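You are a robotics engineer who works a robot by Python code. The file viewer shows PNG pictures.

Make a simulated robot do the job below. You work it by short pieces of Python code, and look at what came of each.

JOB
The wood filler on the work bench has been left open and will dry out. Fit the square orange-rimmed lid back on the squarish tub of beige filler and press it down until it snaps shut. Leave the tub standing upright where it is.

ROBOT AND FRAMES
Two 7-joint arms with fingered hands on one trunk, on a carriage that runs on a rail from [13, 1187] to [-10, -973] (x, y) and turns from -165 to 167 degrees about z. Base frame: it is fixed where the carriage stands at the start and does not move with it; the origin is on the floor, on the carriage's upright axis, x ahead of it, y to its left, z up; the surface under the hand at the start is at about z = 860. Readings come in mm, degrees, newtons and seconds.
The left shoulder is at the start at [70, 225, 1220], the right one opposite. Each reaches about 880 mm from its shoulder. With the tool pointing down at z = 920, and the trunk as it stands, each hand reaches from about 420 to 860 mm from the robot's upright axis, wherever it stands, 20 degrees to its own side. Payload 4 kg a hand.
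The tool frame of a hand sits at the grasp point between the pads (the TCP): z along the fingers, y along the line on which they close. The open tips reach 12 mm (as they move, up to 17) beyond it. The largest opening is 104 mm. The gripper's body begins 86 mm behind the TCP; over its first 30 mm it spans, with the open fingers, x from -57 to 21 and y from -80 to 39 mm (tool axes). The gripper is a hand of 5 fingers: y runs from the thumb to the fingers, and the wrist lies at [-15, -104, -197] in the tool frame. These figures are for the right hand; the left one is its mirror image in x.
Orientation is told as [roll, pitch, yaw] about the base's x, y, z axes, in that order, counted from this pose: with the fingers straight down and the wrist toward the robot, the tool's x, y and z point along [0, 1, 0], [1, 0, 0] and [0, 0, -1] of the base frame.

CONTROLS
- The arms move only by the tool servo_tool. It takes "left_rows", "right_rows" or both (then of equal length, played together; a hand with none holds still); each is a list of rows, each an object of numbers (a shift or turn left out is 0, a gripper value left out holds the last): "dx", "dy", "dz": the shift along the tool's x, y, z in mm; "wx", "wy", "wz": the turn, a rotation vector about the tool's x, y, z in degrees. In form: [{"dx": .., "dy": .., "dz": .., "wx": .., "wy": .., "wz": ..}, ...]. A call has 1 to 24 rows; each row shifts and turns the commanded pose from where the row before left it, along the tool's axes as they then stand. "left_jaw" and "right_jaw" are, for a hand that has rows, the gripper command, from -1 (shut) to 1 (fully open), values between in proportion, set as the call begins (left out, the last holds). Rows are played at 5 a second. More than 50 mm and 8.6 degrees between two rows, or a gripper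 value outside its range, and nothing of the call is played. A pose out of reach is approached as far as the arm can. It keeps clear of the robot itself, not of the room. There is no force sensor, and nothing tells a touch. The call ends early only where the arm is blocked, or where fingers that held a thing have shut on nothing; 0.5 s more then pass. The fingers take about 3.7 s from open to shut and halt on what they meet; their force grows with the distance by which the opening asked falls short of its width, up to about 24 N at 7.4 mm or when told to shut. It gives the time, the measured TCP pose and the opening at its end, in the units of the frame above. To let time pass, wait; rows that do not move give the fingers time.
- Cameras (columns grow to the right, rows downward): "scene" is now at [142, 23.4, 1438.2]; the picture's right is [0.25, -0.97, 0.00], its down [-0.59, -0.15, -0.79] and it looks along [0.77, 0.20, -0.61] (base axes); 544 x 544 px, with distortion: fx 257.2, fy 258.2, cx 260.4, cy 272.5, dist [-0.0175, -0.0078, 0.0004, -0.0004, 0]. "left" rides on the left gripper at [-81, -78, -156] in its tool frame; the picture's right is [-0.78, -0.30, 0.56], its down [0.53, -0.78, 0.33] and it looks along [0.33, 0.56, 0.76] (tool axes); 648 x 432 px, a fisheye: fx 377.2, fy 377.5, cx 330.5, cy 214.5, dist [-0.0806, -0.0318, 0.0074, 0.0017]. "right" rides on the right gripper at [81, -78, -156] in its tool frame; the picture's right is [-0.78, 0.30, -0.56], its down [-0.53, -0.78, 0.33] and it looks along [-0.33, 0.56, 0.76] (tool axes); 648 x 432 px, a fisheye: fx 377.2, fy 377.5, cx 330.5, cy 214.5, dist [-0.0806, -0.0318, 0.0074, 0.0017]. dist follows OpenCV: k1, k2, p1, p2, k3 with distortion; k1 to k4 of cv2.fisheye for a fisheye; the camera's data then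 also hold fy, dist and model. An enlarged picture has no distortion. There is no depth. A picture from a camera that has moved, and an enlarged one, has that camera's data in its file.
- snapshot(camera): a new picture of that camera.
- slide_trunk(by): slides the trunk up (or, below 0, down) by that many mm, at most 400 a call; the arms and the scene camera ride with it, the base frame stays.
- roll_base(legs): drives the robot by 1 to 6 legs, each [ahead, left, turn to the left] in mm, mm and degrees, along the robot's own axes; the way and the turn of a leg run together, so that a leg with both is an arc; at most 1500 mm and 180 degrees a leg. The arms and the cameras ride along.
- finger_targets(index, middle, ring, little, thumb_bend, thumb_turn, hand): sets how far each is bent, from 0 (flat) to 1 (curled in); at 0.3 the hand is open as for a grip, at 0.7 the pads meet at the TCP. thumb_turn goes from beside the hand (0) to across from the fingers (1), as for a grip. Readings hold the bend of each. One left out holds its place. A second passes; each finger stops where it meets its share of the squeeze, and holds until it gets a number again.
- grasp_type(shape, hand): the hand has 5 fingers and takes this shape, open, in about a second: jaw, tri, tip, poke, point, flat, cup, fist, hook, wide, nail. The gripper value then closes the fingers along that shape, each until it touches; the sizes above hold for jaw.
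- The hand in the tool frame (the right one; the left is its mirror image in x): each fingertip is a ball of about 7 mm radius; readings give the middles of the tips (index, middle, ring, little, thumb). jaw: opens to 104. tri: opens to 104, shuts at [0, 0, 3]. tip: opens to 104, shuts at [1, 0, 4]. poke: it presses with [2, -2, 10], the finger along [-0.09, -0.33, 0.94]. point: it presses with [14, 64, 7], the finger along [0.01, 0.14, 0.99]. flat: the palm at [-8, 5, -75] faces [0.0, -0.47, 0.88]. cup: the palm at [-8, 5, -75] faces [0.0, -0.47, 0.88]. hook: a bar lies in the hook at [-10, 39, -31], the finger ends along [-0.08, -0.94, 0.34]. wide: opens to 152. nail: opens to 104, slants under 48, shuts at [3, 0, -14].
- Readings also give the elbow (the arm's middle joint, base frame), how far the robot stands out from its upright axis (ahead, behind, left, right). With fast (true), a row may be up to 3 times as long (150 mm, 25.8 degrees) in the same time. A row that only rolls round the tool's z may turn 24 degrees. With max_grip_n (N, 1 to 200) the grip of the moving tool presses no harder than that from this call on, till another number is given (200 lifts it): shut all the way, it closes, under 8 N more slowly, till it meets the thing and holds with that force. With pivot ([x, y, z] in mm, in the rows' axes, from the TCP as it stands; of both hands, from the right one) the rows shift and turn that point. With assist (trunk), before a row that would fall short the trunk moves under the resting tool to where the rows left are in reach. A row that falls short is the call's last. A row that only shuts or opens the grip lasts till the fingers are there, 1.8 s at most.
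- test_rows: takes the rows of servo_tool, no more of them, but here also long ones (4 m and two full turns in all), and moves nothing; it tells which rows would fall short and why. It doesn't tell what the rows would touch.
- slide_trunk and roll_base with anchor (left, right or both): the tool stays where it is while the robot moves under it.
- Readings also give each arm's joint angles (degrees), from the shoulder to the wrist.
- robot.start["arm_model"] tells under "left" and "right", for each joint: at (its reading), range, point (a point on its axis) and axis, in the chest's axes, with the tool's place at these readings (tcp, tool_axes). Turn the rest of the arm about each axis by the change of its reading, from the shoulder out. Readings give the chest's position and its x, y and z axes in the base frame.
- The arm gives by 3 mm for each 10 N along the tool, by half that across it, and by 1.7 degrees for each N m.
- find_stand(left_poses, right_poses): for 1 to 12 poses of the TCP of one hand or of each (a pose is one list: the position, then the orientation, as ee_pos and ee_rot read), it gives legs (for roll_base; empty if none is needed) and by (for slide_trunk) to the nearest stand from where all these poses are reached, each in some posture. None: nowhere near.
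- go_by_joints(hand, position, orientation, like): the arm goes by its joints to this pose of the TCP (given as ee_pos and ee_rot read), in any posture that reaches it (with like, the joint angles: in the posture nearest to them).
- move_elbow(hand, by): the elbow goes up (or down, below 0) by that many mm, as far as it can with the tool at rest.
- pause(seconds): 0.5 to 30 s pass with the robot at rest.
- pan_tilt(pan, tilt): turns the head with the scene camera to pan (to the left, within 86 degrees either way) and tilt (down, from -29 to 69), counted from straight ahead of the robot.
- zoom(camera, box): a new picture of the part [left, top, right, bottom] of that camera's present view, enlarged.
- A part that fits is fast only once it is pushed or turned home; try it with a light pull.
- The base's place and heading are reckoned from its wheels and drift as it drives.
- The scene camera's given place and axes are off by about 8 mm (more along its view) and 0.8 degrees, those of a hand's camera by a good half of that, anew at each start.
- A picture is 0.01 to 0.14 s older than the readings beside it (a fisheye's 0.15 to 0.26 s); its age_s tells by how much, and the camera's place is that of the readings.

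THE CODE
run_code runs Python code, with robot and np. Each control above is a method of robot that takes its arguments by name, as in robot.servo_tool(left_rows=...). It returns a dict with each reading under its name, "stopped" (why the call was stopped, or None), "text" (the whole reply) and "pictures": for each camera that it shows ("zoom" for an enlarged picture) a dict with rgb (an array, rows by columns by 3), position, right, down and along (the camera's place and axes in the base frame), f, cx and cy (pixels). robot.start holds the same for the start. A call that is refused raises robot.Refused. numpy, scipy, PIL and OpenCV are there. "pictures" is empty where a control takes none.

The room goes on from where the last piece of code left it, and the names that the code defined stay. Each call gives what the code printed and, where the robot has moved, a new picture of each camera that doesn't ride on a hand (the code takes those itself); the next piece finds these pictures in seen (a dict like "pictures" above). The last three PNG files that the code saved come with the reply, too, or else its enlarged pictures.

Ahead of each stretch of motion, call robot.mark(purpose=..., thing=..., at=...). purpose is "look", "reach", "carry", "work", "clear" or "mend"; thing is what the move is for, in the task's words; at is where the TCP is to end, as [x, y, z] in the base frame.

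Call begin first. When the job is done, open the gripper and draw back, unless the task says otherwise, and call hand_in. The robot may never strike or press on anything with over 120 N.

Request:
begin()

```text
The code runs in /workdir/runs/start0.
clock: 0.0
left_ee_pos: [519.7, 384.3, 1115.1]
left_ee_rot: [-0.1, 0.0, 0.1]
left_grip_width: 103.9
left_shape: jaw
left_bend: [0.3, 0.3, 0.3, 0.3, 0.3, 0.97]
left_fingertips: [[-5.2, 58.3, 2.7], [10.6, 58.8, 3.6], [27.7, 60.0, 0.4], [42.3, 57.5, -18.6], [0.5, -58.4, 2.5]]
left_joint angles: [53.8, 72.5, -30.0, 113.0, 69.7, -85.6, 30.9]
left_elbow: [170.1, 548.4, 1164.9]
right_ee_pos: [583.3, -182.9, 1176.9]
right_ee_rot: [0.0, -0.1, 0.1]
right_grip_width: 103.8
right_shape: jaw
right_bend: [0.3, 0.3, 0.3, 0.3, 0.3, 0.97]
right_fingertips: [[6.7, 57.8, 2.6], [-11.2, 59.1, 4.3], [-27.8, 58.8, 0.0], [-43.1, 57.0, -19.0], [-0.1, -58.9, 2.2]]
right_joint angles: [103.0, 46.0, -79.8, 104.0, -107.8, 86.9, -122.9]
right_elbow: [315.9, -453.9, 1280.1]
trunk travel left (down, up): [-715.0, 225.0]
robot x, y, heading: [-0.6, 0.9, -0.1]
stands out: [659.0, 228.0, 1408.0, 1194.0]
chest position: [0.9, 0.7, 1218.2]
chest axes: [[1.0, 0.0, 0.0], [0.0, 1.0, 0.0], [0.0, 0.0, 1.0]]
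head pan, tilt: [14.3, 37.6]
at 0 s; pictures: scene
```

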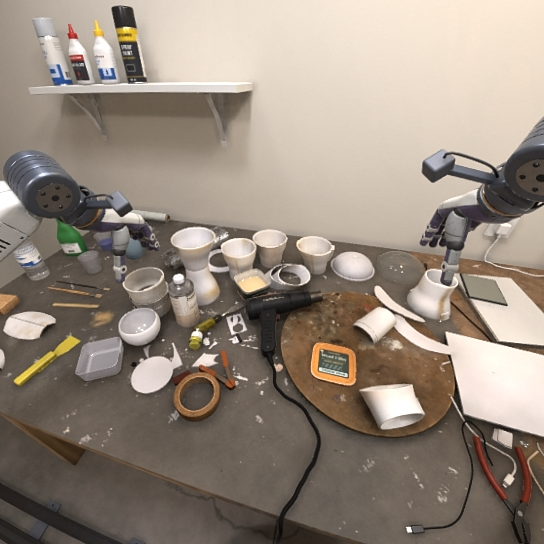

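```python
from PIL import Image
import cv2
print(robot.start.keys())
p=robot.start['pictures']['scene']
print({k:(v if k!='rgb' else v.shape) for k,v in p.items()})
z1=robot.zoom(camera='scene',box=[200,230,380,410])
z2=robot.zoom(camera='scene',box=[215,245,305,335])
z3=robot.zoom(camera='scene',box=[290,318,380,408])
for z in (z1,z2,z3):
    print({k:(v if k!='rgb' else v.shape) for k,v in z['pictures']['zoom'].items()})
print(robot.start['arm_model'])
```

```text
dict_keys(['stopped', 'text', 'clock', 'left_ee_pos', 'left_ee_rot', 'left_grip_width', 'left_shape', 'left_bend', 'left_fingertips', 'left_joint angles', 'left_elbow', 'right_ee_pos', 'right_ee_rot', 'right_grip_width', 'right_shape', 'right_bend', 'right_fingertips', 'right_joint angles', 'right_elbow', 'trunk travel left (down, up)', 'robot x, y, heading', 'stands out', 'chest position', 'chest axes', 'head pan, tilt', 'pictures', 'arm_model'])
{'position': array([ 142. ,   23.4, 1438.2]), 'right': array([ 0.2468, -0.9691,  0.    ]), 'down': array([-0.5906, -0.1504, -0.7928]), 'along': array([ 0.7683,  0.1957, -0.6095]), 'f': 257.2, 'cx': 260.4, 'cy': 272.5, 'fy': 258.2, 'dist': array([-0.0175, -0.0078,  0.0004, -0.0004,  0.    ]), 'model': 'radial', 'age_s': 0.076, 'rgb': (544, 544, 3)}
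{'position': array([ 142. ,   23.4, 1438.2]), 'right': array([ 0.2468, -0.9691,  0.    ]), 'down': array([-0.5906, -0.1504, -0.7928]), 'along': array([ 0.7683,  0.1957, -0.6095]), 'f': 770.4, 'cx': 181.7, 'cy': 128.5, 'age_s': 0.076, 'rgb': (544, 544, 3)}
{'position': array([ 142. ,   23.4, 1438.2]), 'right': array([ 0.2468, -0.9691,  0.    ]), 'down': array([-0.5906, -0.1504, -0.7928]), 'along': array([ 0.7683,  0.1957, -0.6095]), 'f': 1552.4, 'cx': 274.3, 'cy': 166.6, 'age_s': 0.076, 'rgb': (544, 544, 3)}
{'position': array([ 142. ,   23.4, 1438.2]), 'right': array([ 0.2468, -0.9691,  0.    ]), 'down': array([-0.5906, -0.1504, -0.7928]), 'along': array([ 0.7683,  0.1957, -0.6095]), 'f': 1532.5, 'cx': -176.6, 'cy': -269.5, 'age_s': 0.076, 'rgb': (544, 544, 3)}
{'left': {'at': [53.83, 72.48, -30.04, 113.0, 69.71, -85.57, 30.86], 'range': [[-66.0, 170.0], [-23.0, 147.0], [-147.0, 147.0], [2.0, 144.0], [-164.0, 164.0], [-115.0, 115.0], [-172.0, 172.0]], 'point': [[70.0, 155.0, 0.0], [70.0, 225.0, 0.0], [94.8, 322.3, -18.1], [170.6, 546.2, -52.1], [256.8, 510.2, -5.6], [415.6, 399.0, 93.0], [448.7, 398.9, 49.1]], 'axis': [[0.0, -1.0, 0.0], [0.5901, 0.0, 0.8073], [-0.2431, -0.9536, 0.1777], [0.371, -0.2607, -0.8913], [-0.73, 0.5113, -0.4535], [-0.4096, -0.8585, -0.3086], [-0.6018, 0.0001, 0.7987]], 'slides': [False, False, False, False, False, False, False], 'tcp': [520.1, 383.9, -104.2], 'tool_axes': [[0.0, 1.0, -0.0001], [1.0, 0.0, -0.0001], [-0.0001, -0.0001, -1.0]]}, 'right': {'at': [102.95, 45.97, -79.82, 104.04, -107.84, 86.87, -122.89], 'range': [[-66.0, 170.0], [-23.0, 147.0], [-147.0, 147.0], [2.0, 144.0], [-164.0, 164.0], [-115.0, 115.0], [-172.0, 172.0]], 'point': [[70.0, -155.0, 0.0], [70.0, -225.0, 0.0], [139.1, -298.3, 15.9], [313.3, -455.8, 59.6], [377.3, -380.6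, 93.2], [478.8, -198.2, 154.8], [511.9, -198.2, 110.9]], 'axis': [[0.0, -1.0, 0.0], [0.2241, 0.0, -0.9746], [0.6774, -0.7189, 0.1558], [-0.3444, -0.1228, 0.9308], [0.4662, 0.8381, 0.2831], [-0.6701, 0.5435, -0.5055], [0.6021, -0.0001, -0.7984]], 'slides': [False, False, False, False, False, False, False], 'tcp': [583.3, -183.2, -42.4], 'tool_axes': [[0.0006, 1.0, 0.0003], [1.0, -0.0006, 0.0004], [0.0004, 0.0003, -1.0]]}}
at 0 s; pictures: 002_zoom.png, 003_zoom.png, 004_zoom.png
```

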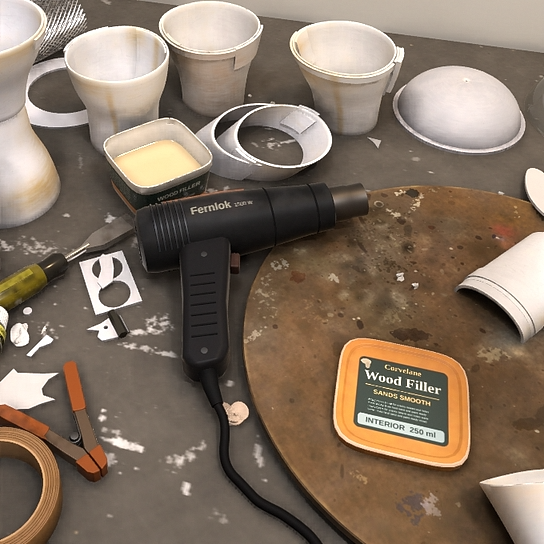

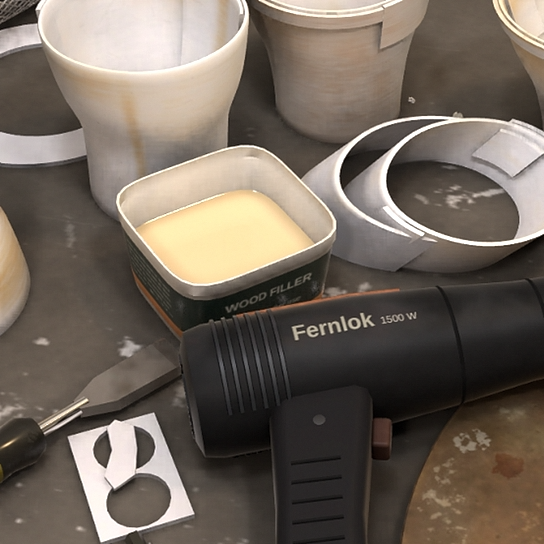

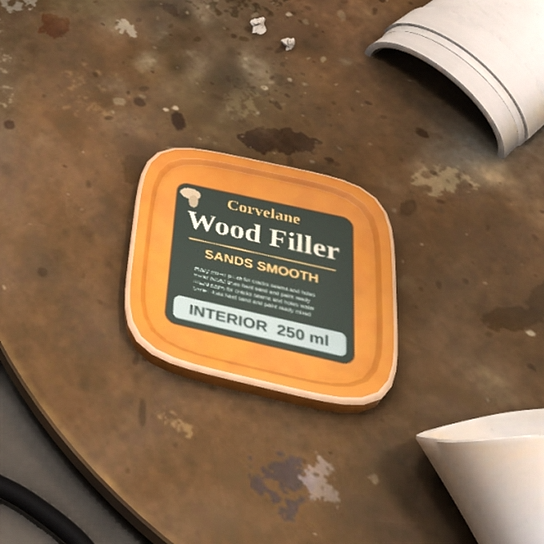

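```python
S0=robot.snapshot(camera='scene')['pictures']['scene']
L0=robot.snapshot(camera='left')['pictures']['left']
R0=robot.snapshot(camera='right')['pictures']['right']
ZT=z2['pictures']['zoom']; ZL=z3['pictures']['zoom']
def info(p): print({k:(v if k!='rgb' else v.shape) for k,v in p.items()})
info(L0);info(R0)
def save(p,name,s=2):
    im=Image.fromarray(p['rgb'] if isinstance(p,dict) else p); im=im.resize((int(im.width*s),int(im.height*s)),Image.LANCZOS); im.save(name)
save(L0,'L0.png',1.5);save(R0,'R0.png',1.5);save(S0,'S0.png',2)
```

```text
{'position': array([ 443.6,  301.8, 1270.5]), 'right': array([-0.2955, -0.7754, -0.5581]), 'down': array([-0.7764,  0.5353, -0.3328]), 'along': array([ 0.5568,  0.3349, -0.7601]), 'f': 377.2, 'cx': 330.5, 'cy': 214.5, 'fy': 377.5, 'dist': array([-0.0806, -0.0318,  0.0074,  0.0017]), 'model': 'fisheye', 'age_s': 0.231, 'rgb': (432, 648, 3)}
{'position': array([ 506. , -102.8, 1332.9]), 'right': array([ 0.2947, -0.7766,  0.5568]), 'down': array([-0.777 , -0.5339, -0.3334]), 'along': array([ 0.5561, -0.3344, -0.7608]), 'f': 377.2, 'cx': 330.5, 'cy': 214.5, 'fy': 377.5, 'dist': array([-0.0806, -0.0318,  0.0074,  0.0017]), 'model': 'fisheye', 'age_s': 0.218, 'rgb': (432, 648, 3)}
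at 0 s; pictures: L0.png, R0.png, S0.png
```

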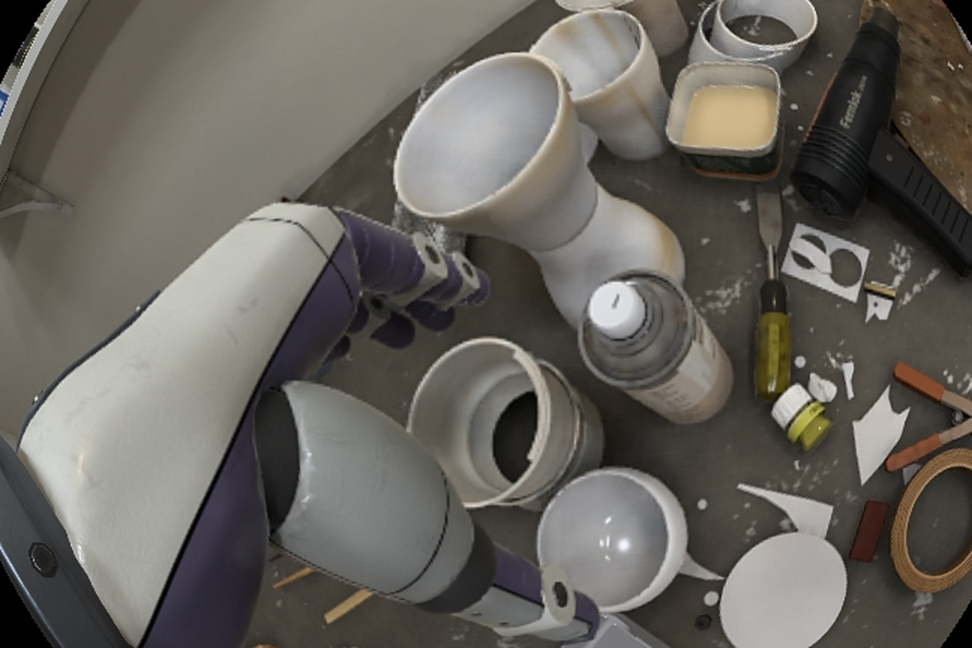

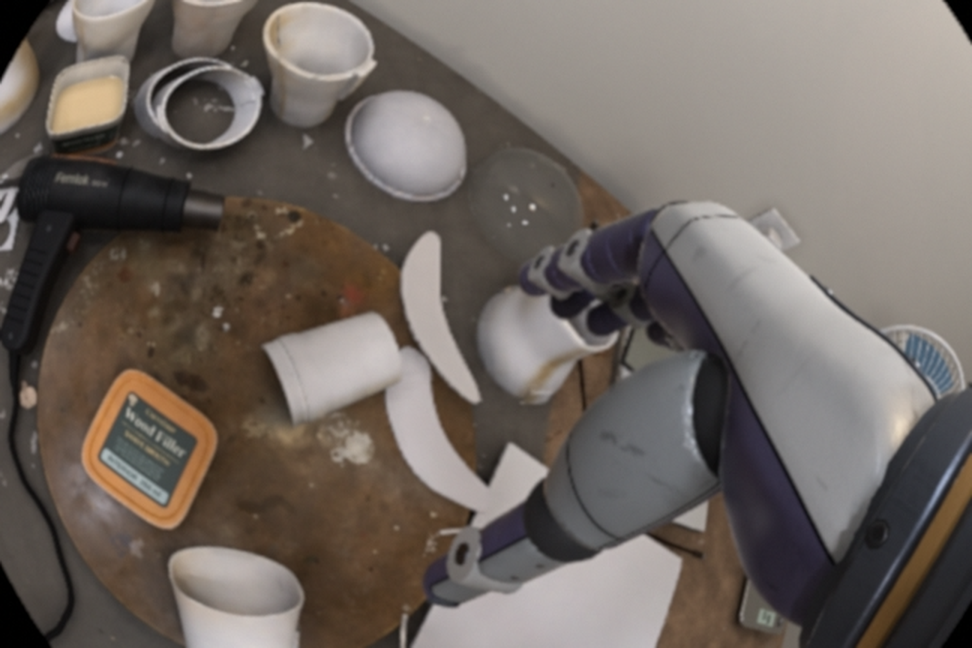

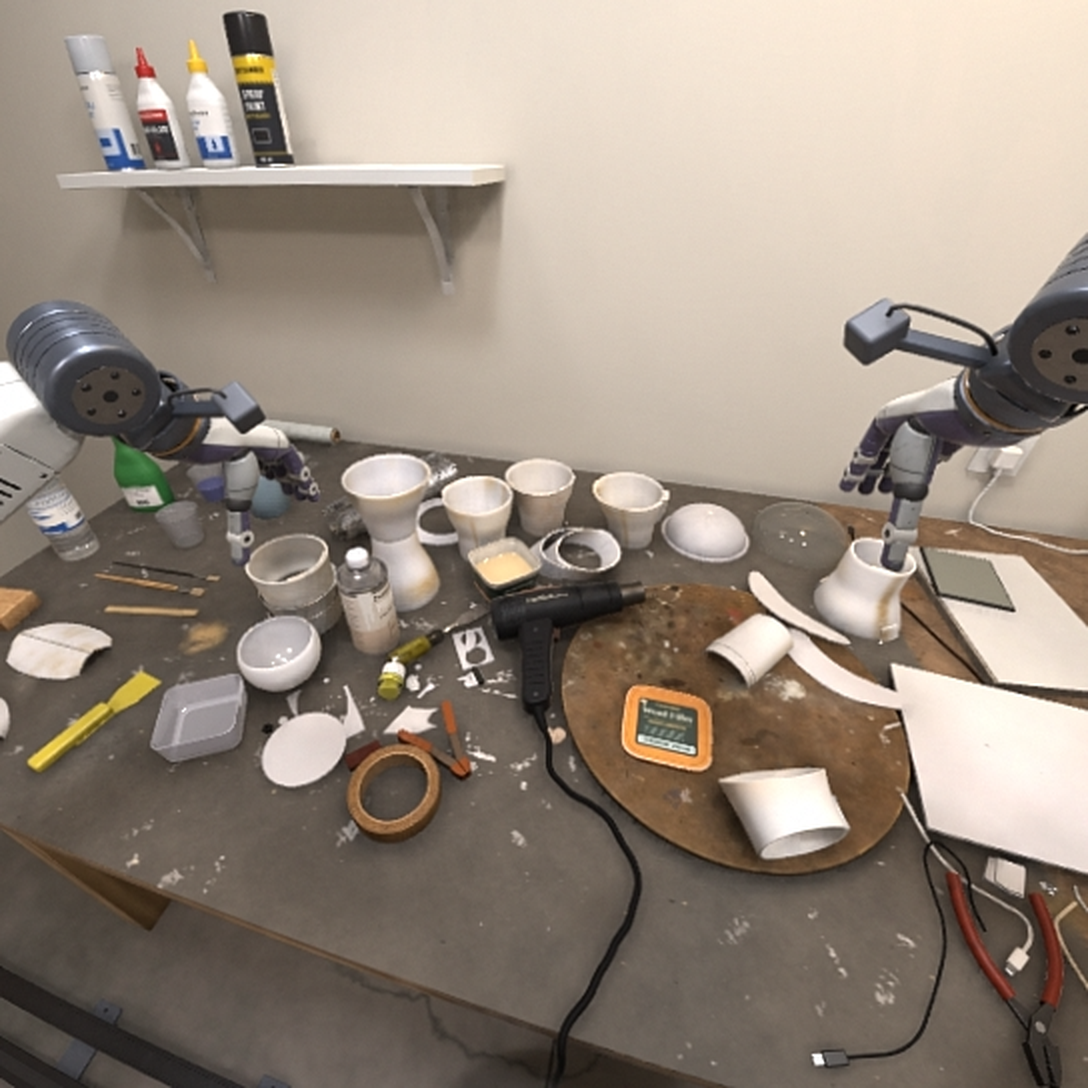

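```python
ZLT=robot.zoom(camera='left',box=[430,25,540,135])['pictures']['zoom']
ZRT=robot.zoom(camera='right',box=[10,20,110,120])['pictures']['zoom']
ZRL=robot.zoom(camera='right',box=[35,235,165,365])['pictures']['zoom']
for z in (ZLT,ZRT,ZRL): info(z)
```

```text
{'position': array([ 443.6,  301.8, 1270.5]), 'right': array([-0.2955, -0.7754, -0.5581]), 'down': array([-0.7764,  0.5353, -0.3328]), 'along': array([ 0.5568,  0.3349, -0.7601]), 'f': 1339.3, 'cx': -371.1, 'cy': 932.6, 'age_s': 0.231, 'rgb': (648, 648, 3)}
{'position': array([ 506. , -102.8, 1332.9]), 'right': array([ 0.2947, -0.7766,  0.5568]), 'down': array([-0.777 , -0.5339, -0.3334]), 'along': array([ 0.5561, -0.3344, -0.7608]), 'f': 352.8, 'cx': 756.2, 'cy': 756.2, 'age_s': 0.218, 'rgb': (648, 648, 3)}
{'position': array([ 506. , -102.8, 1332.9]), 'right': array([ 0.2947, -0.7766,  0.5568]), 'down': array([-0.777 , -0.5339, -0.3334]), 'along': array([ 0.5561, -0.3344, -0.7608]), 'f': 779.4, 'cx': 1021.5, 'cy': 40.7, 'age_s': 0.218, 'rgb': (648, 648, 3)}
at 0 s; pictures: 008_zoom.png, 009_zoom.png, 010_zoom.png
```

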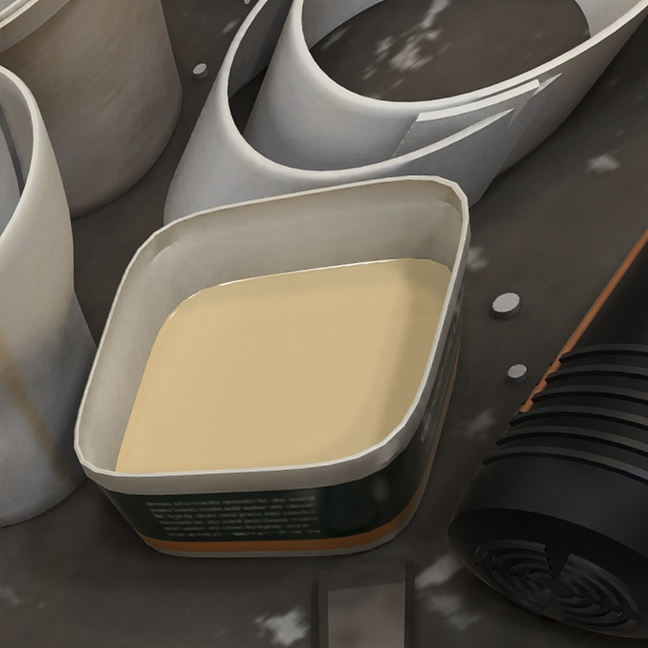

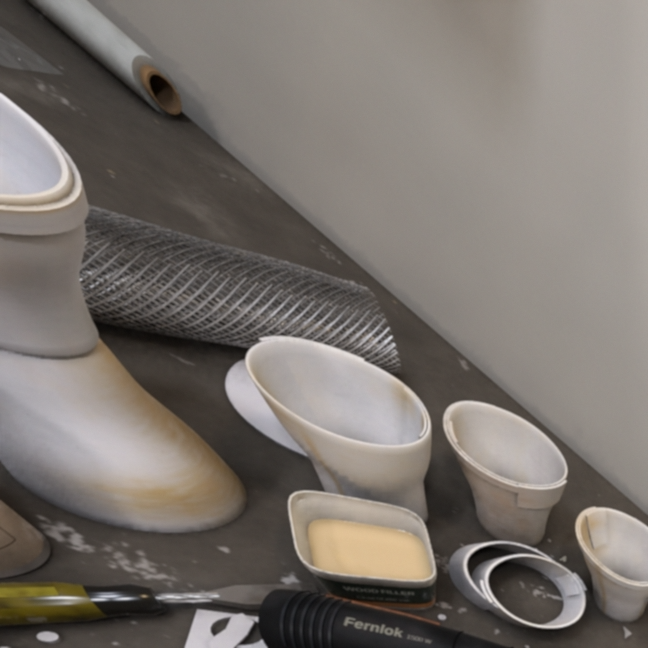

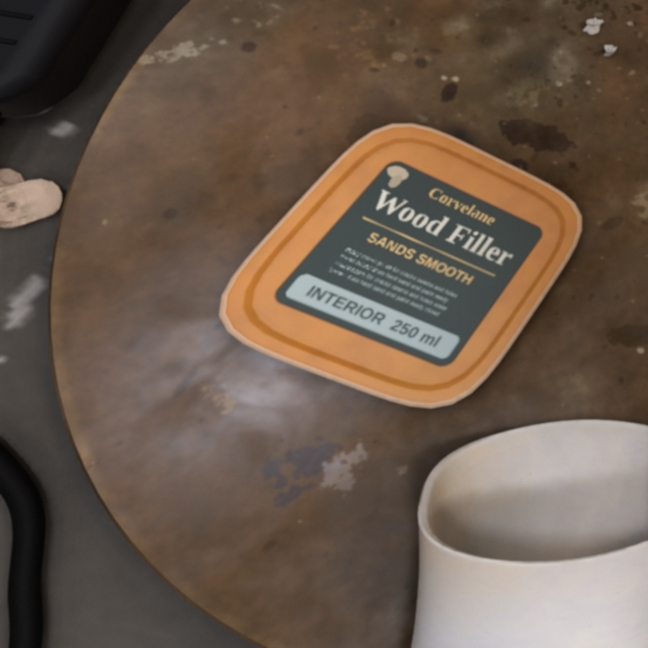

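```python
from scipy.spatial.transform import Rotation as Rot
from scipy.optimize import least_squares
def camR(p): return np.stack([p['right'],p['down'],p['along']],1)
def norm_uv(p,uv):
    uv=np.asarray(uv,float).reshape(-1,2)
    K=np.array([[p['f'],0,p['cx']],[0,p.get('fy',p['f']),p['cy']],[0,0,1]])
    m=p.get('model')
    if m=='fisheye': n=cv2.fisheye.undistortPoints(uv.reshape(-1,1,2),K,np.array(p['dist'],float)).reshape(-1,2)
    elif m=='radial': n=cv2.undistortPoints(uv.reshape(-1,1,2),K,np.array(p['dist'],float)).reshape(-1,2)
    else: n=(uv-[p['cx'],p['cy']])/p['f']
    return n
def ray(p,uv):
    n=norm_uv(p,uv); d=np.c_[n,np.ones(len(n))]@camR(p).T
    return d/np.linalg.norm(d,axis=1,keepdims=True)
def proj(p,X):
    X=np.asarray(X,float).reshape(-1,3); c=(X-p['position'])@camR(p)
    m=p.get('model')
    if m=='fisheye':
        r=np.hypot(c[:,0],c[:,1]); th=np.arctan2(r,c[:,2]); k=p['dist']
        td=th*(1+k[0]*th**2+k[1]*th**4+k[2]*th**6+k[3]*th**8); n=c[:,:2]*(td/np.maximum(r,1e-9))[:,None]
    else:
        n=c[:,:2]/c[:,2:3]
        if m=='radial':
            k1,k2,p1,p2,k3=p['dist']; x,y=n.T; r2=x*x+y*y; g=1+k1*r2+k2*r2**2+k3*r2**3
            n=np.c_[x*g+2*p1*x*y+p2*(r2+2*x*x), y*g+p1*(r2+2*y*y)+2*p2*x*y]
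    return n*[p['f'],p.get('fy',p['f'])]+[p['cx'],p['cy']]
def onz(p,uv,z):
    d=ray(p,uv); t=(z-p['position'][2])/d[:,2]; return p['position']+d*t[:,None]
def tri(obs):
    A=np.zeros((3,3));b=np.zeros(3)
    for p,uv in obs:
        d=ray(p,uv)[0]; M=np.eye(3)-np.outer(d,d); A+=M; b+=M@p['position']
    X=np.linalg.solve(A,b)
    return X,[round(float(np.linalg.norm(np.cross(X-p['position'],ray(p,uv)[0]))),1) for p,uv in obs]
def ortho(p,c,z,half=80,res=0.25):
    n=int(2*half/res); a=(np.arange(n)+.5)*res-half
    U,V=np.meshgrid(a,a)  # up = +x, right = -y
    X=np.c_[(c[0]-V).ravel(),(c[1]-U).ravel(),np.full(n*n,z)]
    uv=proj(p,X).astype(np.float32).reshape(n,n,2)
    return cv2.remap(p['rgb'],uv[...,0],uv[...,1],cv2.INTER_CUBIC)
np.set_printoptions(precision=1,suppress=True)
print('logo',tri([(ZL,(190,196)),(ZRL,(397,175))]))
print('250ml l',tri([(ZL,(327,339)),(ZRL,(439,343))]))
print('crumb',tri([(ZL,(289,43)),(ZRL,(610,50))]))
print('stain',tri([(ZL,(277,140)),(ZRL,(537,135))]))
print('tub corners')
print(tri([(ZT,(121,198)),(ZLT,(81,460)),(ZRT,(293,494))]))
print(tri([(ZT,(190,284)),(ZLT,(385,448)),(ZRT,(313,568))]))
print(tri([(ZT,(333,227)),(ZLT,(457,185)),(ZRT,(433,582))]))
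print(tri([(ZT,(252,147)),(ZLT,(165,229)),(ZRT,(416,514))]))
```

```text
logo (array([574. , -31.2, 871.3]), [0.1, 0.1])
250ml l (array([518.3, -88.7, 872.3]), [0.4, 0.4])
crumb (array([678.4, -72.4, 866. ]), [0.2, 0.2])
stain (array([620.1, -68.5, 863.7]), [0.0, 0.0])
tub corners
(array([750.4, 256.8, 921.2]), [5.9, 3.6, 3.1])
(array([693.2, 198. , 920.5]), [8.8, 6.1, 6.6])
(array([750.3, 138.5, 923.4]), [8.2, 4.5, 5.5])
(array([807.2, 197. , 925.2]), [8.5, 5.2, 5.9])
at 0 s; pictures: none, as the robot has not moved
```

```python
def grid(img,half,res,step=10):
    img=img.copy(); n=img.shape[0]
    ov=img.copy()
    for k in np.arange(-half//step*step,half+1,step):
        i=int((k+half)/res); col=(255,0,0) if k==0 else (0,255,255)
        cv2.line(ov,(i,0),(i,n),col,1); cv2.line(ov,(0,i),(n,i),col,1)
    return cv2.addWeighted(ov,0.35,img,0.65,0)
a=[grid(ortho(p,(545,-60),872,70,0.25),70,.25) for p in (ZL,ZRL)]
Image.fromarray(np.hstack(a)).save('lid_o.png')
a=[grid(ortho(p,(750,197),922,70,0.25),70,.25) for p in (ZT,ZLT,ZRT)]
Image.fromarray(np.hstack(a)).save('tub_o.png')
a=[grid(ortho(p,(700,130),860,300,1),300,1,50) for p in (S0,L0,R0)]
Image.fromarray(np.hstack(a)).save('tab_o.png')
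```

```text
at 0 s; pictures: lid_o.png, tub_o.png, tab_o.png
```

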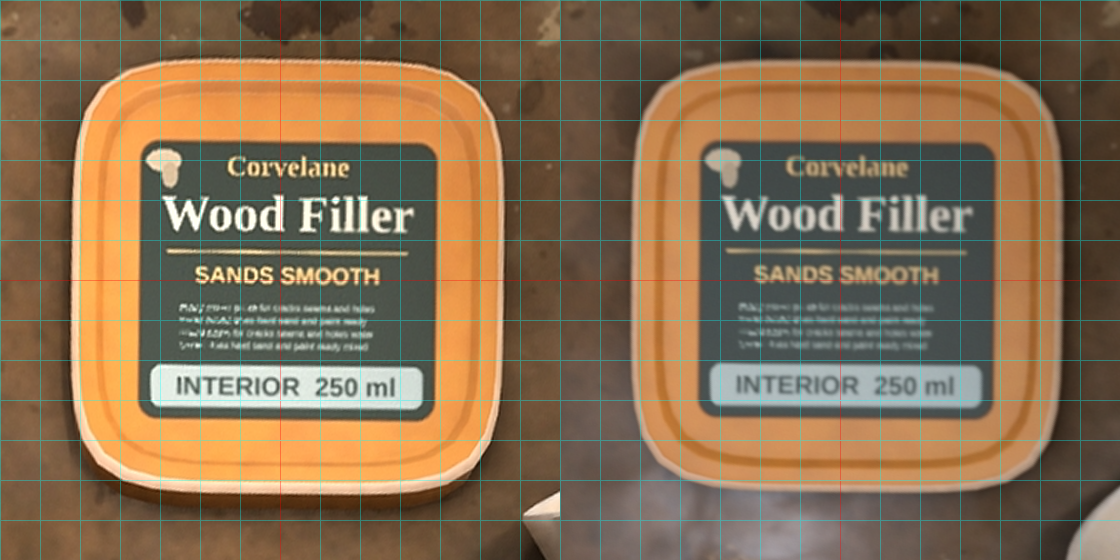

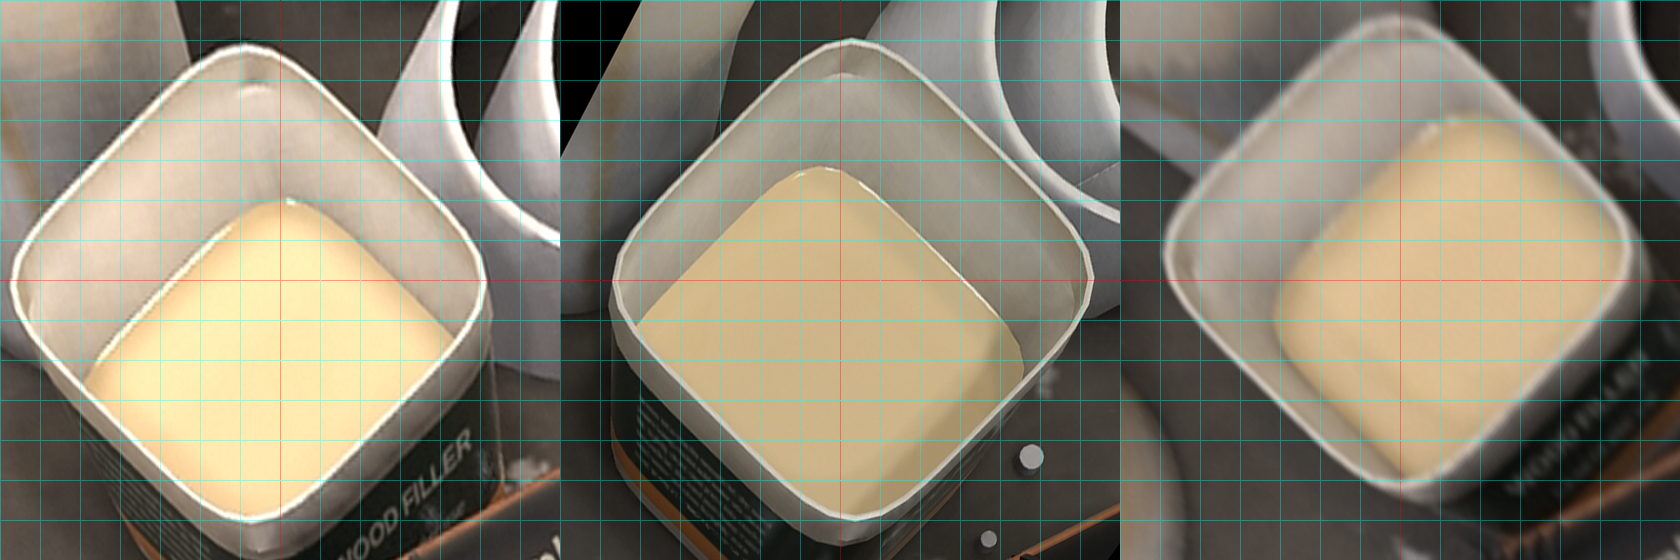

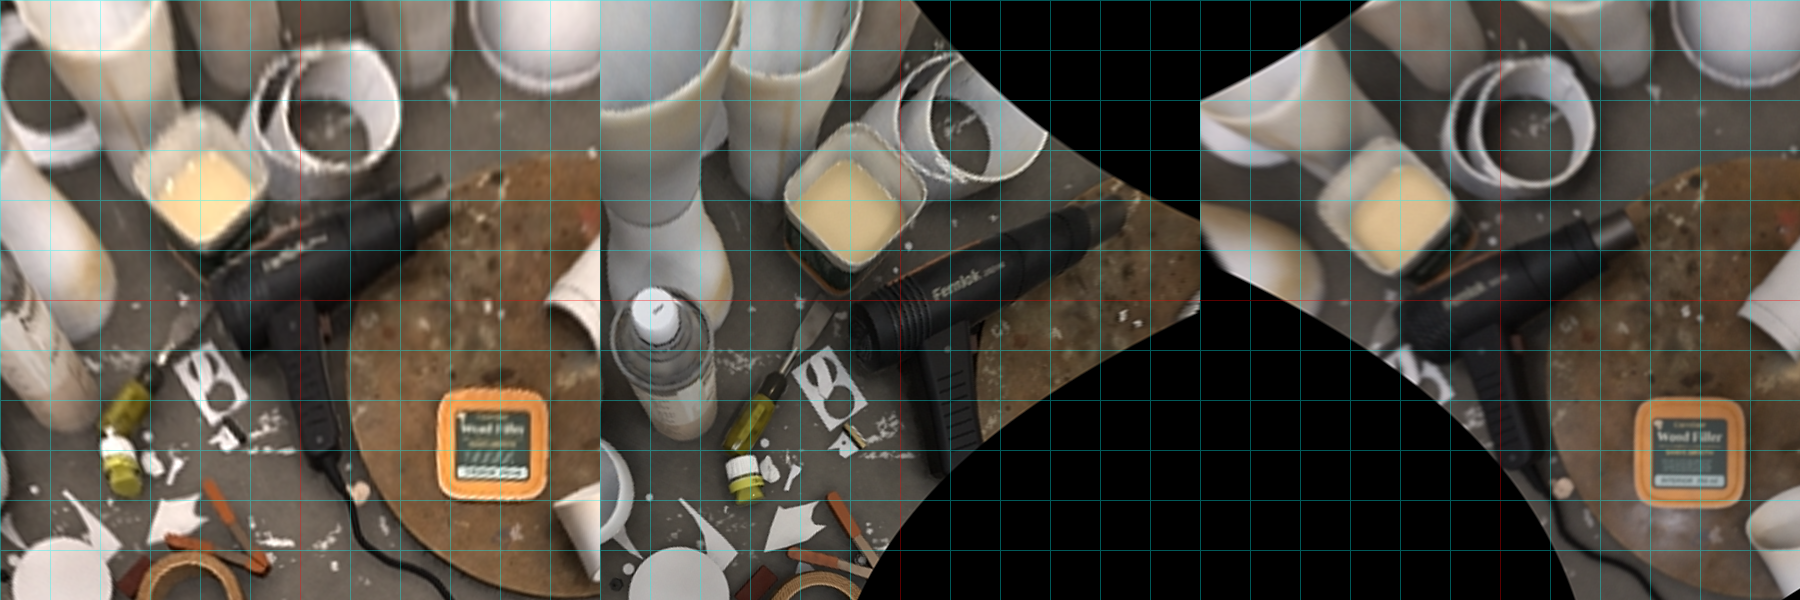

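```python
def zoom(c,box): return robot.zoom(camera=c,box=[int(v) for v in box])['pictures']['zoom']
TS=[zoom('scene',[x,y,x+136,y+136]) for x in (30,140,250,360) for y in (200,310,408)]
TL=[zoom('left',[x,y,x+160,y+160]) for x in (240,350,460) for y in (0,130,260)]
TR=[zoom('right',[x,y,x+150,y+150]) for x in (30,130,230) for y in (30,150,270)]
A=zoom('scene',[150,205,330,385]); B=zoom('left',[250,0,550,300])
save(A,'A.png',2); save(B,'B.png',1.6); 
C=zoom('scene',[305,350,365,410]); save(C,'C.png',2)
```

```text
at 0 s; pictures: A.png, B.png, C.png
```

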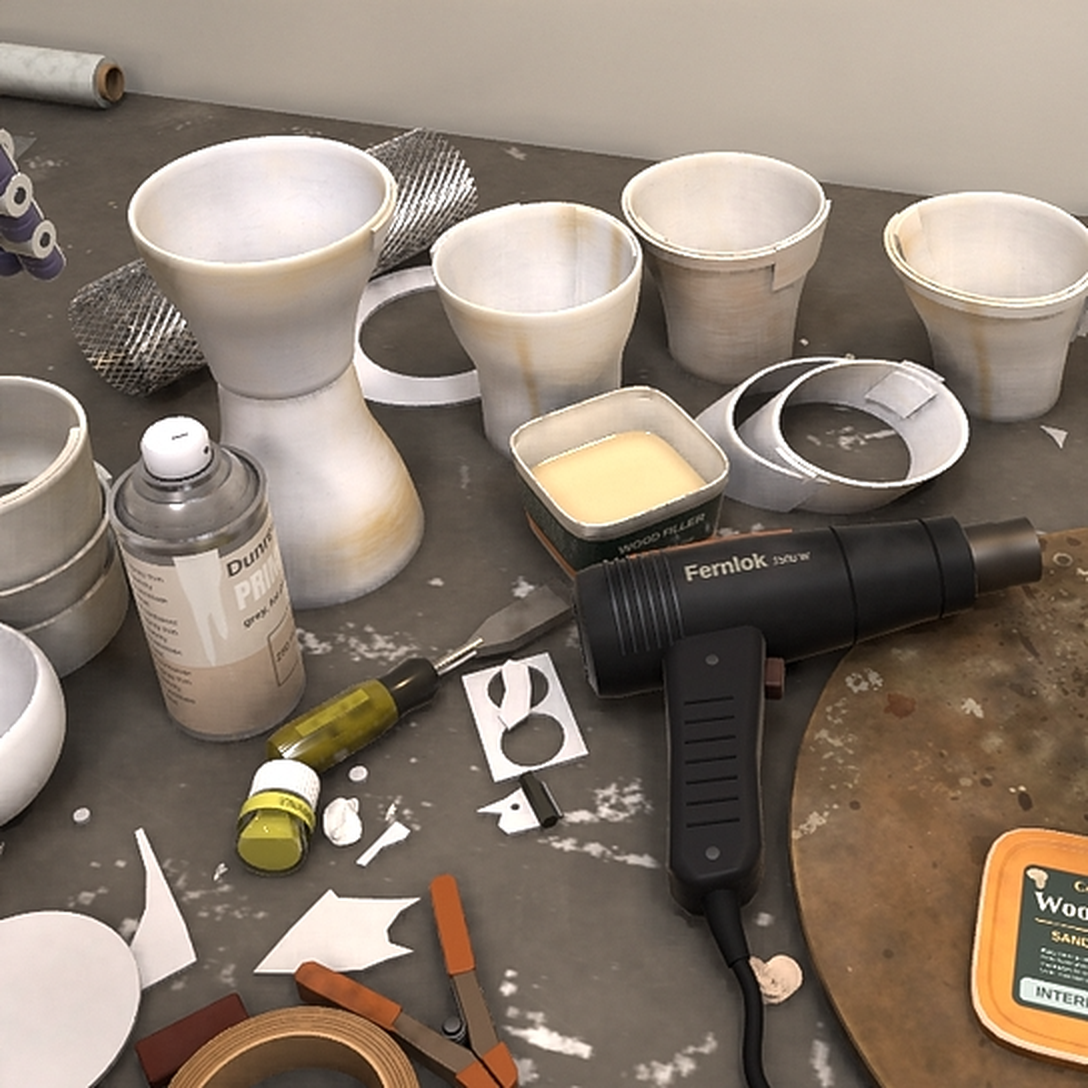

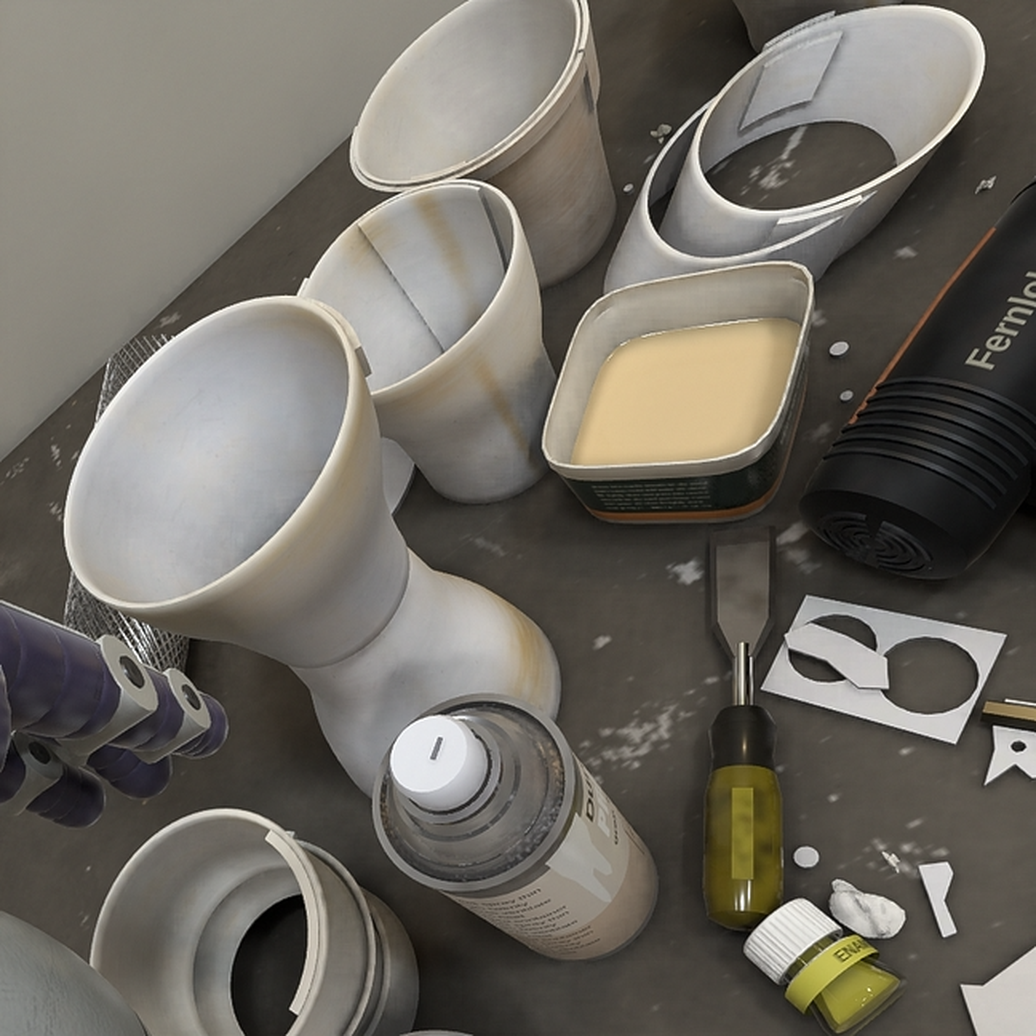

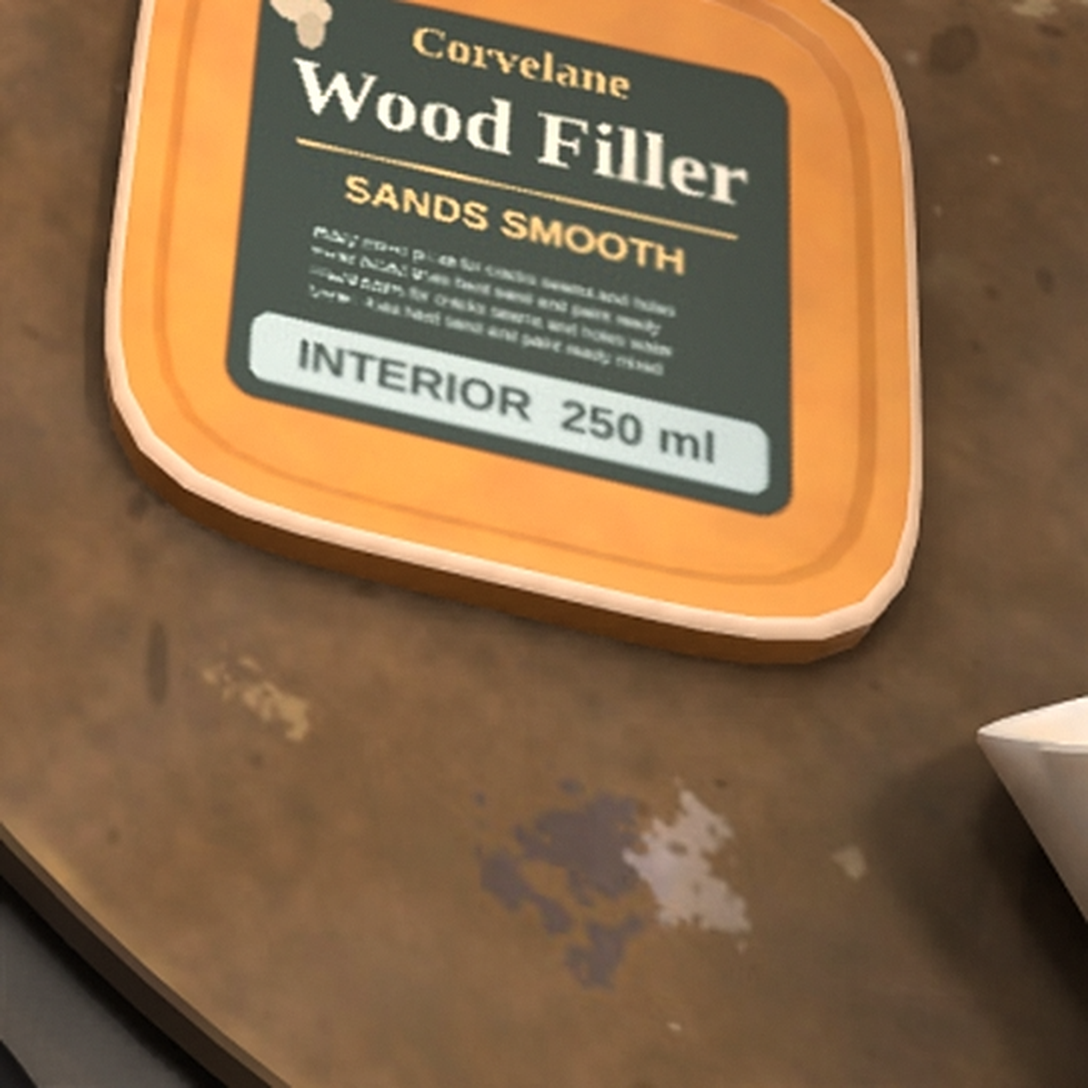

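```python
def mosaic(tiles,c,z,half,res):
    n=int(2*half/res); a=(np.arange(n)+.5)*res-half
    U,V=np.meshgrid(a,a)
    X=np.c_[(c[0]-V).ravel(),(c[1]-U).ravel(),np.full(n*n,z)]
    out=np.zeros((n,n,3),np.uint8); best=np.zeros((n,n))
    for p in tiles:
        uv=proj(p,X).astype(np.float32).reshape(n,n,2); h,w=p['rgb'].shape[:2]
        front=(((X-p['position'])@p['along'])>0).reshape(n,n)
        ok=(uv[...,0]>1)&(uv[...,0]<w-2)&(uv[...,1]>1)&(uv[...,1]<h-2)&(p['f']>best)&front
        im=cv2.remap(p['rgb'],uv[...,0],uv[...,1],cv2.INTER_CUBIC)
        out[ok]=im[ok]; best[ok]=p['f']
    return out,best>0
def m2w(px,c,z,half,res):
    px=np.asarray(px,float).reshape(-1,2)
    return np.c_[c[0]-((px[:,1]+.5)*res-half),c[1]-((px[:,0]+.5)*res-half),np.full(len(px),z)]
def match(Ma,Mb,pts,w=22,s=50,thr=0.8,blur=1.5):
    ga=cv2.GaussianBlur(cv2.cvtColor(Ma[0],cv2.COLOR_RGB2GRAY).astype(np.float32),(0,0),blur)
    gb=cv2.GaussianBlur(cv2.cvtColor(Mb[0],cv2.COLOR_RGB2GRAY).astype(np.float32),(0,0),blur)
    n=ga.shape[0]; res={}
    for i,(x,y) in enumerate(pts):
        x=int(x);y=int(y)
        if min(x,y)<w+s or max(x,y)>n-w-s-2: continue
        if not Ma[1][y-w:y+w+1,x-w:x+w+1].all() or not Mb[1][y-w:y+w+1,x-w:x+w+1].all(): continue
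        r=cv2.matchTemplate(gb[y-w-s:y+w+s+1,x-w-s:x+w+s+1],ga[y-w:y+w+1,x-w:x+w+1],cv2.TM_CCOEFF_NORMED)
        _,mx,_,(u,v)=cv2.minMaxLoc(r)
        if mx<thr or min(u,v)<2 or max(u,v)>2*s-2: continue
        r2=r.copy(); cv2.circle(r2,(u,v),8,-1,-1)
        if r2.max()>mx-0.1: continue
        du=0.5*(r[v,u-1]-r[v,u+1])/(r[v,u-1]-2*r[v,u]+r[v,u+1]); dv=0.5*(r[v-1,u]-r[v+1,u])/(r[v-1,u]-2*r[v,u]+r[v+1,u])
        res[i]=(x+u-s+du,y+v-s+dv,mx)
    return res
c0=(680,120);H=450;RES=0.5
MS=mosaic(TS,c0,860,H,RES);ML=mosaic(TL,c0,860,H,RES);MR=mosaic(TR,c0,860,H,RES)
g=cv2.GaussianBlur(cv2.cvtColor(MS[0],cv2.COLOR_RGB2GRAY),(0,0),2)
pts=cv2.goodFeaturesToTrack(g,2500,0.002,22,blockSize=13).reshape(-1,2).round()
mL=match(MS,ML,pts);mR=match(MS,MR,pts)
print(len(pts),len(mL),len(mR),len(set(mL)&set(mR)))
vis=MS[0].copy()
for m,col in ((mL,(0,255,0)),(mR,(255,0,255))):
    for i,(u,v,s) in m.items():
        cv2.line(vis,tuple(pts[i].astype(int)),(int(u),int(v)),col,2); cv2.circle(vis,tuple(pts[i].astype(int)),4,col,1)
save(vis,'vis.png',0.7)
```

```text
1250 86 241 14
at 0 s; pictures: vis.png
```

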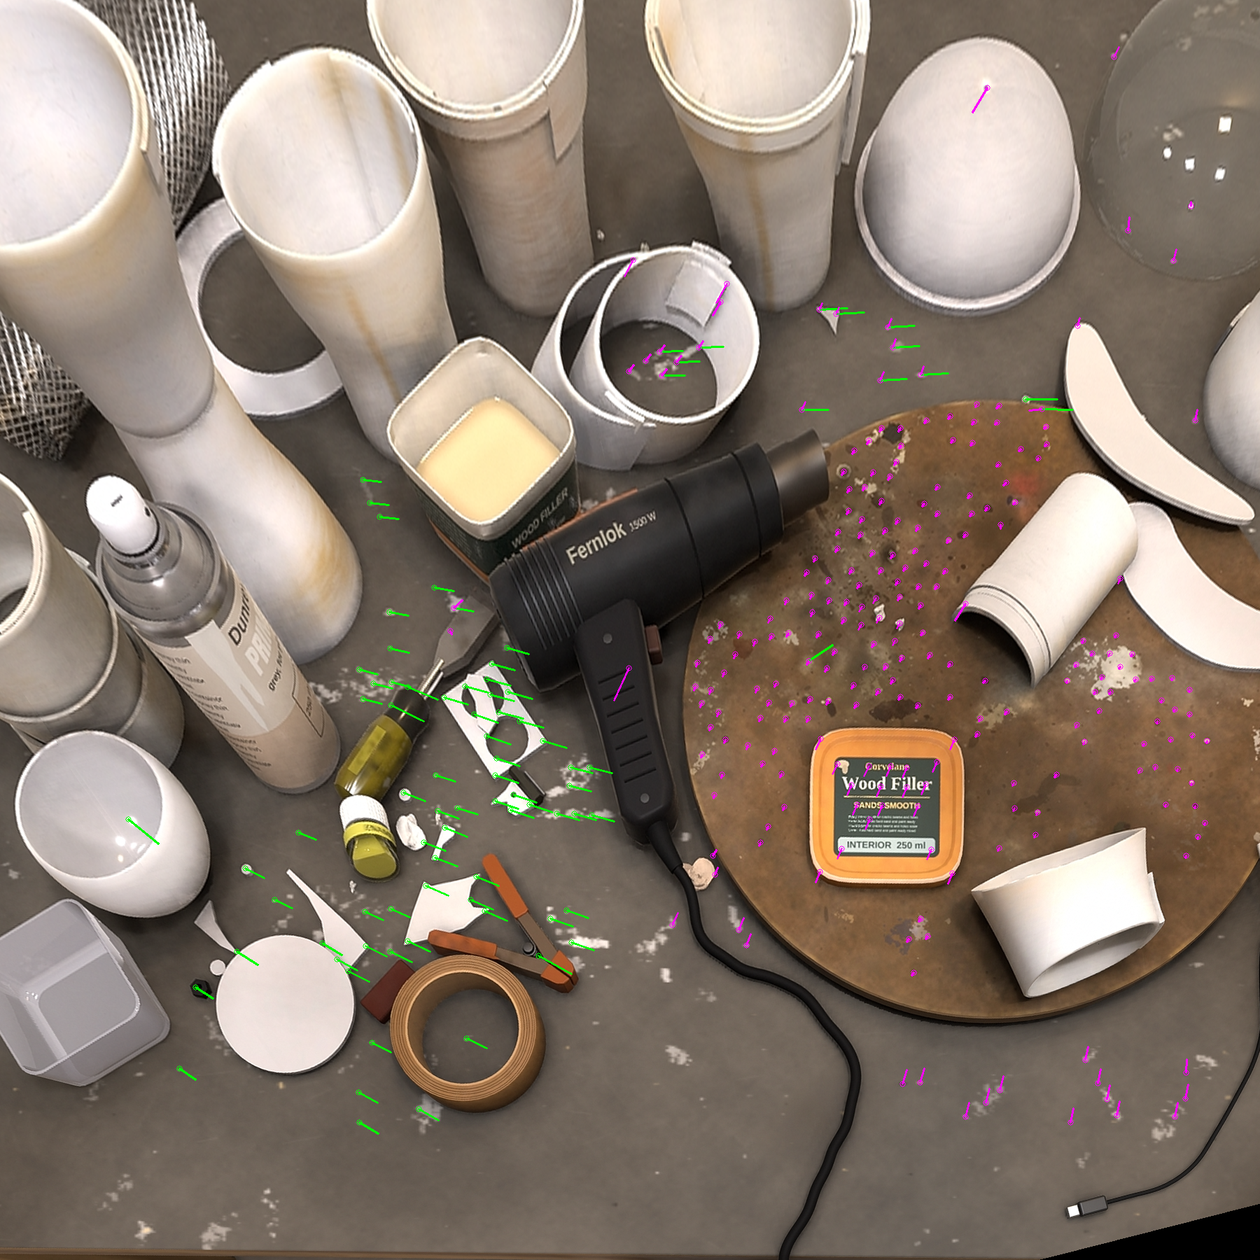

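```python
def corr(p,e):
    q=dict(p); R=camR(p); R2=R@Rot.from_rotvec(np.radians(e[3:6])).as_matrix()
    q['position']=p['position']+R@e[:3]; q['right'],q['down'],q['along']=R2.T; return q
def hit(p,e,W,z):
    # W: nominal world points on rays of nominal camera p
    R=camR(p); d=(W-p['position'])@R; q=corr(p,e); d=d@camR(q).T
    return q['position']+d*((z-q['position'][2])/d[:,2])[:,None]
def cls(W):
    if abs(W[0]-553)<36 and abs(W[1]+63)<38: return 2
    if abs(W[0]-553)<68 and abs(W[1]+63)<68: return -1
    r=np.hypot(W[0]-622,W[1]+138)
    return 1 if r<210 else (0 if r>232 else -1)
PAIRS=[]
for m,nm,pb in ((mL,'L',L0),(mR,'R',R0)):
    ids=list(m); Wa=m2w(pts[ids],c0,860,H,RES); Wb=m2w([m[i][:2] for i in ids],c0,860,H,RES)
    k=np.array([cls(w) for w in Wa]); ok=k>=0
    PAIRS.append(('S',S0,Wa[ok],nm,pb,Wb[ok],k[ok]))
IDX={'S':slice(0,6),'L':slice(6,12),'R':slice(12,18)}
SIG=np.array([5,5,8,.5,.5,.5, 3,3,4,.28,.28,.28, 3,3,4,.28,.28,.28])
EXTRA=[]
def resid(x,raw=False):
    out=[]
    for a,pa,Wa,b,pb,Wb,k in PAIRS:
        z=x[18:21][k]; d=(hit(pa,x[IDX[a]],Wa,z)-hit(pb,x[IDX[b]],Wb,z))[:,:2]
        if raw: out.append(d); continue
        r=np.linalg.norm(d,axis=1,keepdims=True)/0.5
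        out.append((d/0.5*np.sqrt(np.log1p(r**2))/np.maximum(r,1e-6)).ravel()*0.7)
    if raw: return out
    for f in EXTRA: out.append(f(x))
    return np.concatenate(out+[x[:18]/SIG])
x=np.r_[np.zeros(18),855,863,872]
sol=least_squares(resid,x); x=sol.x
np.set_printoptions(precision=2,suppress=True)
print(x[:18].reshape(3,6),x[18:])
print(np.sqrt(np.diag(np.linalg.inv(sol.jac.T@sol.jac))))
for d in resid(x,True): print(np.median(np.linalg.norm(d,axis=1)))
cS=lambda p:corr(p,x[0:6]); cL=lambda p:corr(p,x[6:12]); cR=lambda p:corr(p,x[12:18])
def tubc():
  for a,b,c in (((121,198),(81,460),(293,494)),((190,284),(385,448),(313,568)),((333,227),(457,185),(433,582)),((252,147),(165,229),(416,514))):
    print(tri([(cS(ZT),a),(cL(ZLT),b),(cR(ZRT),c)]))
tubc()
```

```text
[[ 4.62 -3.95  7.85 -0.17 -0.05 -0.16]
 [-0.78 -1.31  6.85 -0.06  0.07 -0.05]
 [-0.71  3.74 -7.59 -0.12 -0.45 -0.03]] [874.77 890.5  897.9 ]
[2.25 2.26 3.7  0.06 0.15 0.11 2.43 2.38 2.93 0.12 0.14 0.14 2.64 2.18
 2.74 0.12 0.12 0.14 5.21 5.07 5.01]
1.0378769019503724
0.09988407698704281
(array([742.39, 256.14, 928.79]), [1.6, 2.0, 1.5])
(array([687.79, 198.96, 926.57]), [1.9, 1.0, 1.3])
(array([745.67, 140.65, 927.19]), [2.3, 0.2, 2.4])
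(array([800.62, 198.17, 930.03]), [1.5, 1.1, 1.3])
at 0 s; pictures: none, as the robot has not moved
```

```python
def mkres(sc):
    def f(x):
        out=[]
        for d in resid(x,True):
            r=np.linalg.norm(d,axis=1,keepdims=True)/sc
            out.append((d/sc*np.sqrt(np.log1p(r**2))/np.maximum(r,1e-6)).ravel())
        return np.concatenate(out+[x[:18]/SIG])
    return f
x=np.r_[np.zeros(18),850,863,872]
for sc in (4,2,1,.5,.3):
    x=least_squares(mkres(sc),x).x
    print(sc,x[:18].reshape(3,6),x[18:],[np.median(np.linalg.norm(d,axis=1)) for d in resid(x,True)])
vis=MS[0].copy()
for (a,pa,Wa,b,pb,Wb,k),d,col in zip(PAIRS,resid(x,True),((0,255,0),(255,0,255))):
    for w,dd in zip(Wa,d):
        u=(c0[1]-w[1]+H)/RES; v=(c0[0]-w[0]+H)/RES
        if np.linalg.norm(dd)<4: cv2.line(vis,(int(u),int(v)),(int(u-dd[1]*30),int(v-dd[0]*30)),col,2)
        cv2.circle(vis,(int(u),int(v)),4,col,1)
save(vis,'vis.png',0.7)
```

```text
4 [[ 4.07 -2.33  6.21 -0.09  0.06 -0.27]
 [-0.62 -1.08  6.77 -0.   -0.1  -0.05]
 [-0.18  2.97 -7.36 -0.16 -0.18 -0.12]] [872.11 887.1  894.35] [np.float64(1.1256706870135038), np.float64(0.2069183536456347)]
2 [[ 4.58 -3.19  7.27 -0.12  0.   -0.23]
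 [-0.7  -1.36  7.03 -0.02  0.02 -0.06]
 [-0.59  3.48 -7.86 -0.12 -0.29 -0.09]] [874.18 889.68 897.  ] [np.float64(1.090623535835272), np.float64(0.15153366237629956)]
1 [[ 5.05 -3.89  8.62 -0.16 -0.06 -0.2 ]
 [-0.75 -1.78  6.76 -0.06  0.18 -0.06]
 [-1.22  3.88 -8.15 -0.1  -0.43 -0.07]] [876.7  892.29 899.63] [np.float64(1.0105403642925905), np.float64(0.11179017084067383)]
0.5 [[ 4.73 -4.43  9.15 -0.19 -0.07 -0.15]
 [-0.38 -1.81  6.25 -0.08  0.13 -0.04]
 [-1.45  3.71 -8.02 -0.12 -0.5  -0.03]] [877.14 892.76 900.13] [np.float64(1.0107993969472493), np.float64(0.09320645867552677)]
0.3 [[ 4.65 -4.69  9.69 -0.2  -0.07 -0.15]
 [-0.12 -1.97  5.93 -0.09  0.12 -0.03]
 [-1.74  3.63 -8.15 -0.13 -0.53 -0.02]] [877.97 893.58 900.95] [np.float64(1.1152230370679481), np.float64(0.08620740022489466)]
at 0 s; pictures: vis.png
```

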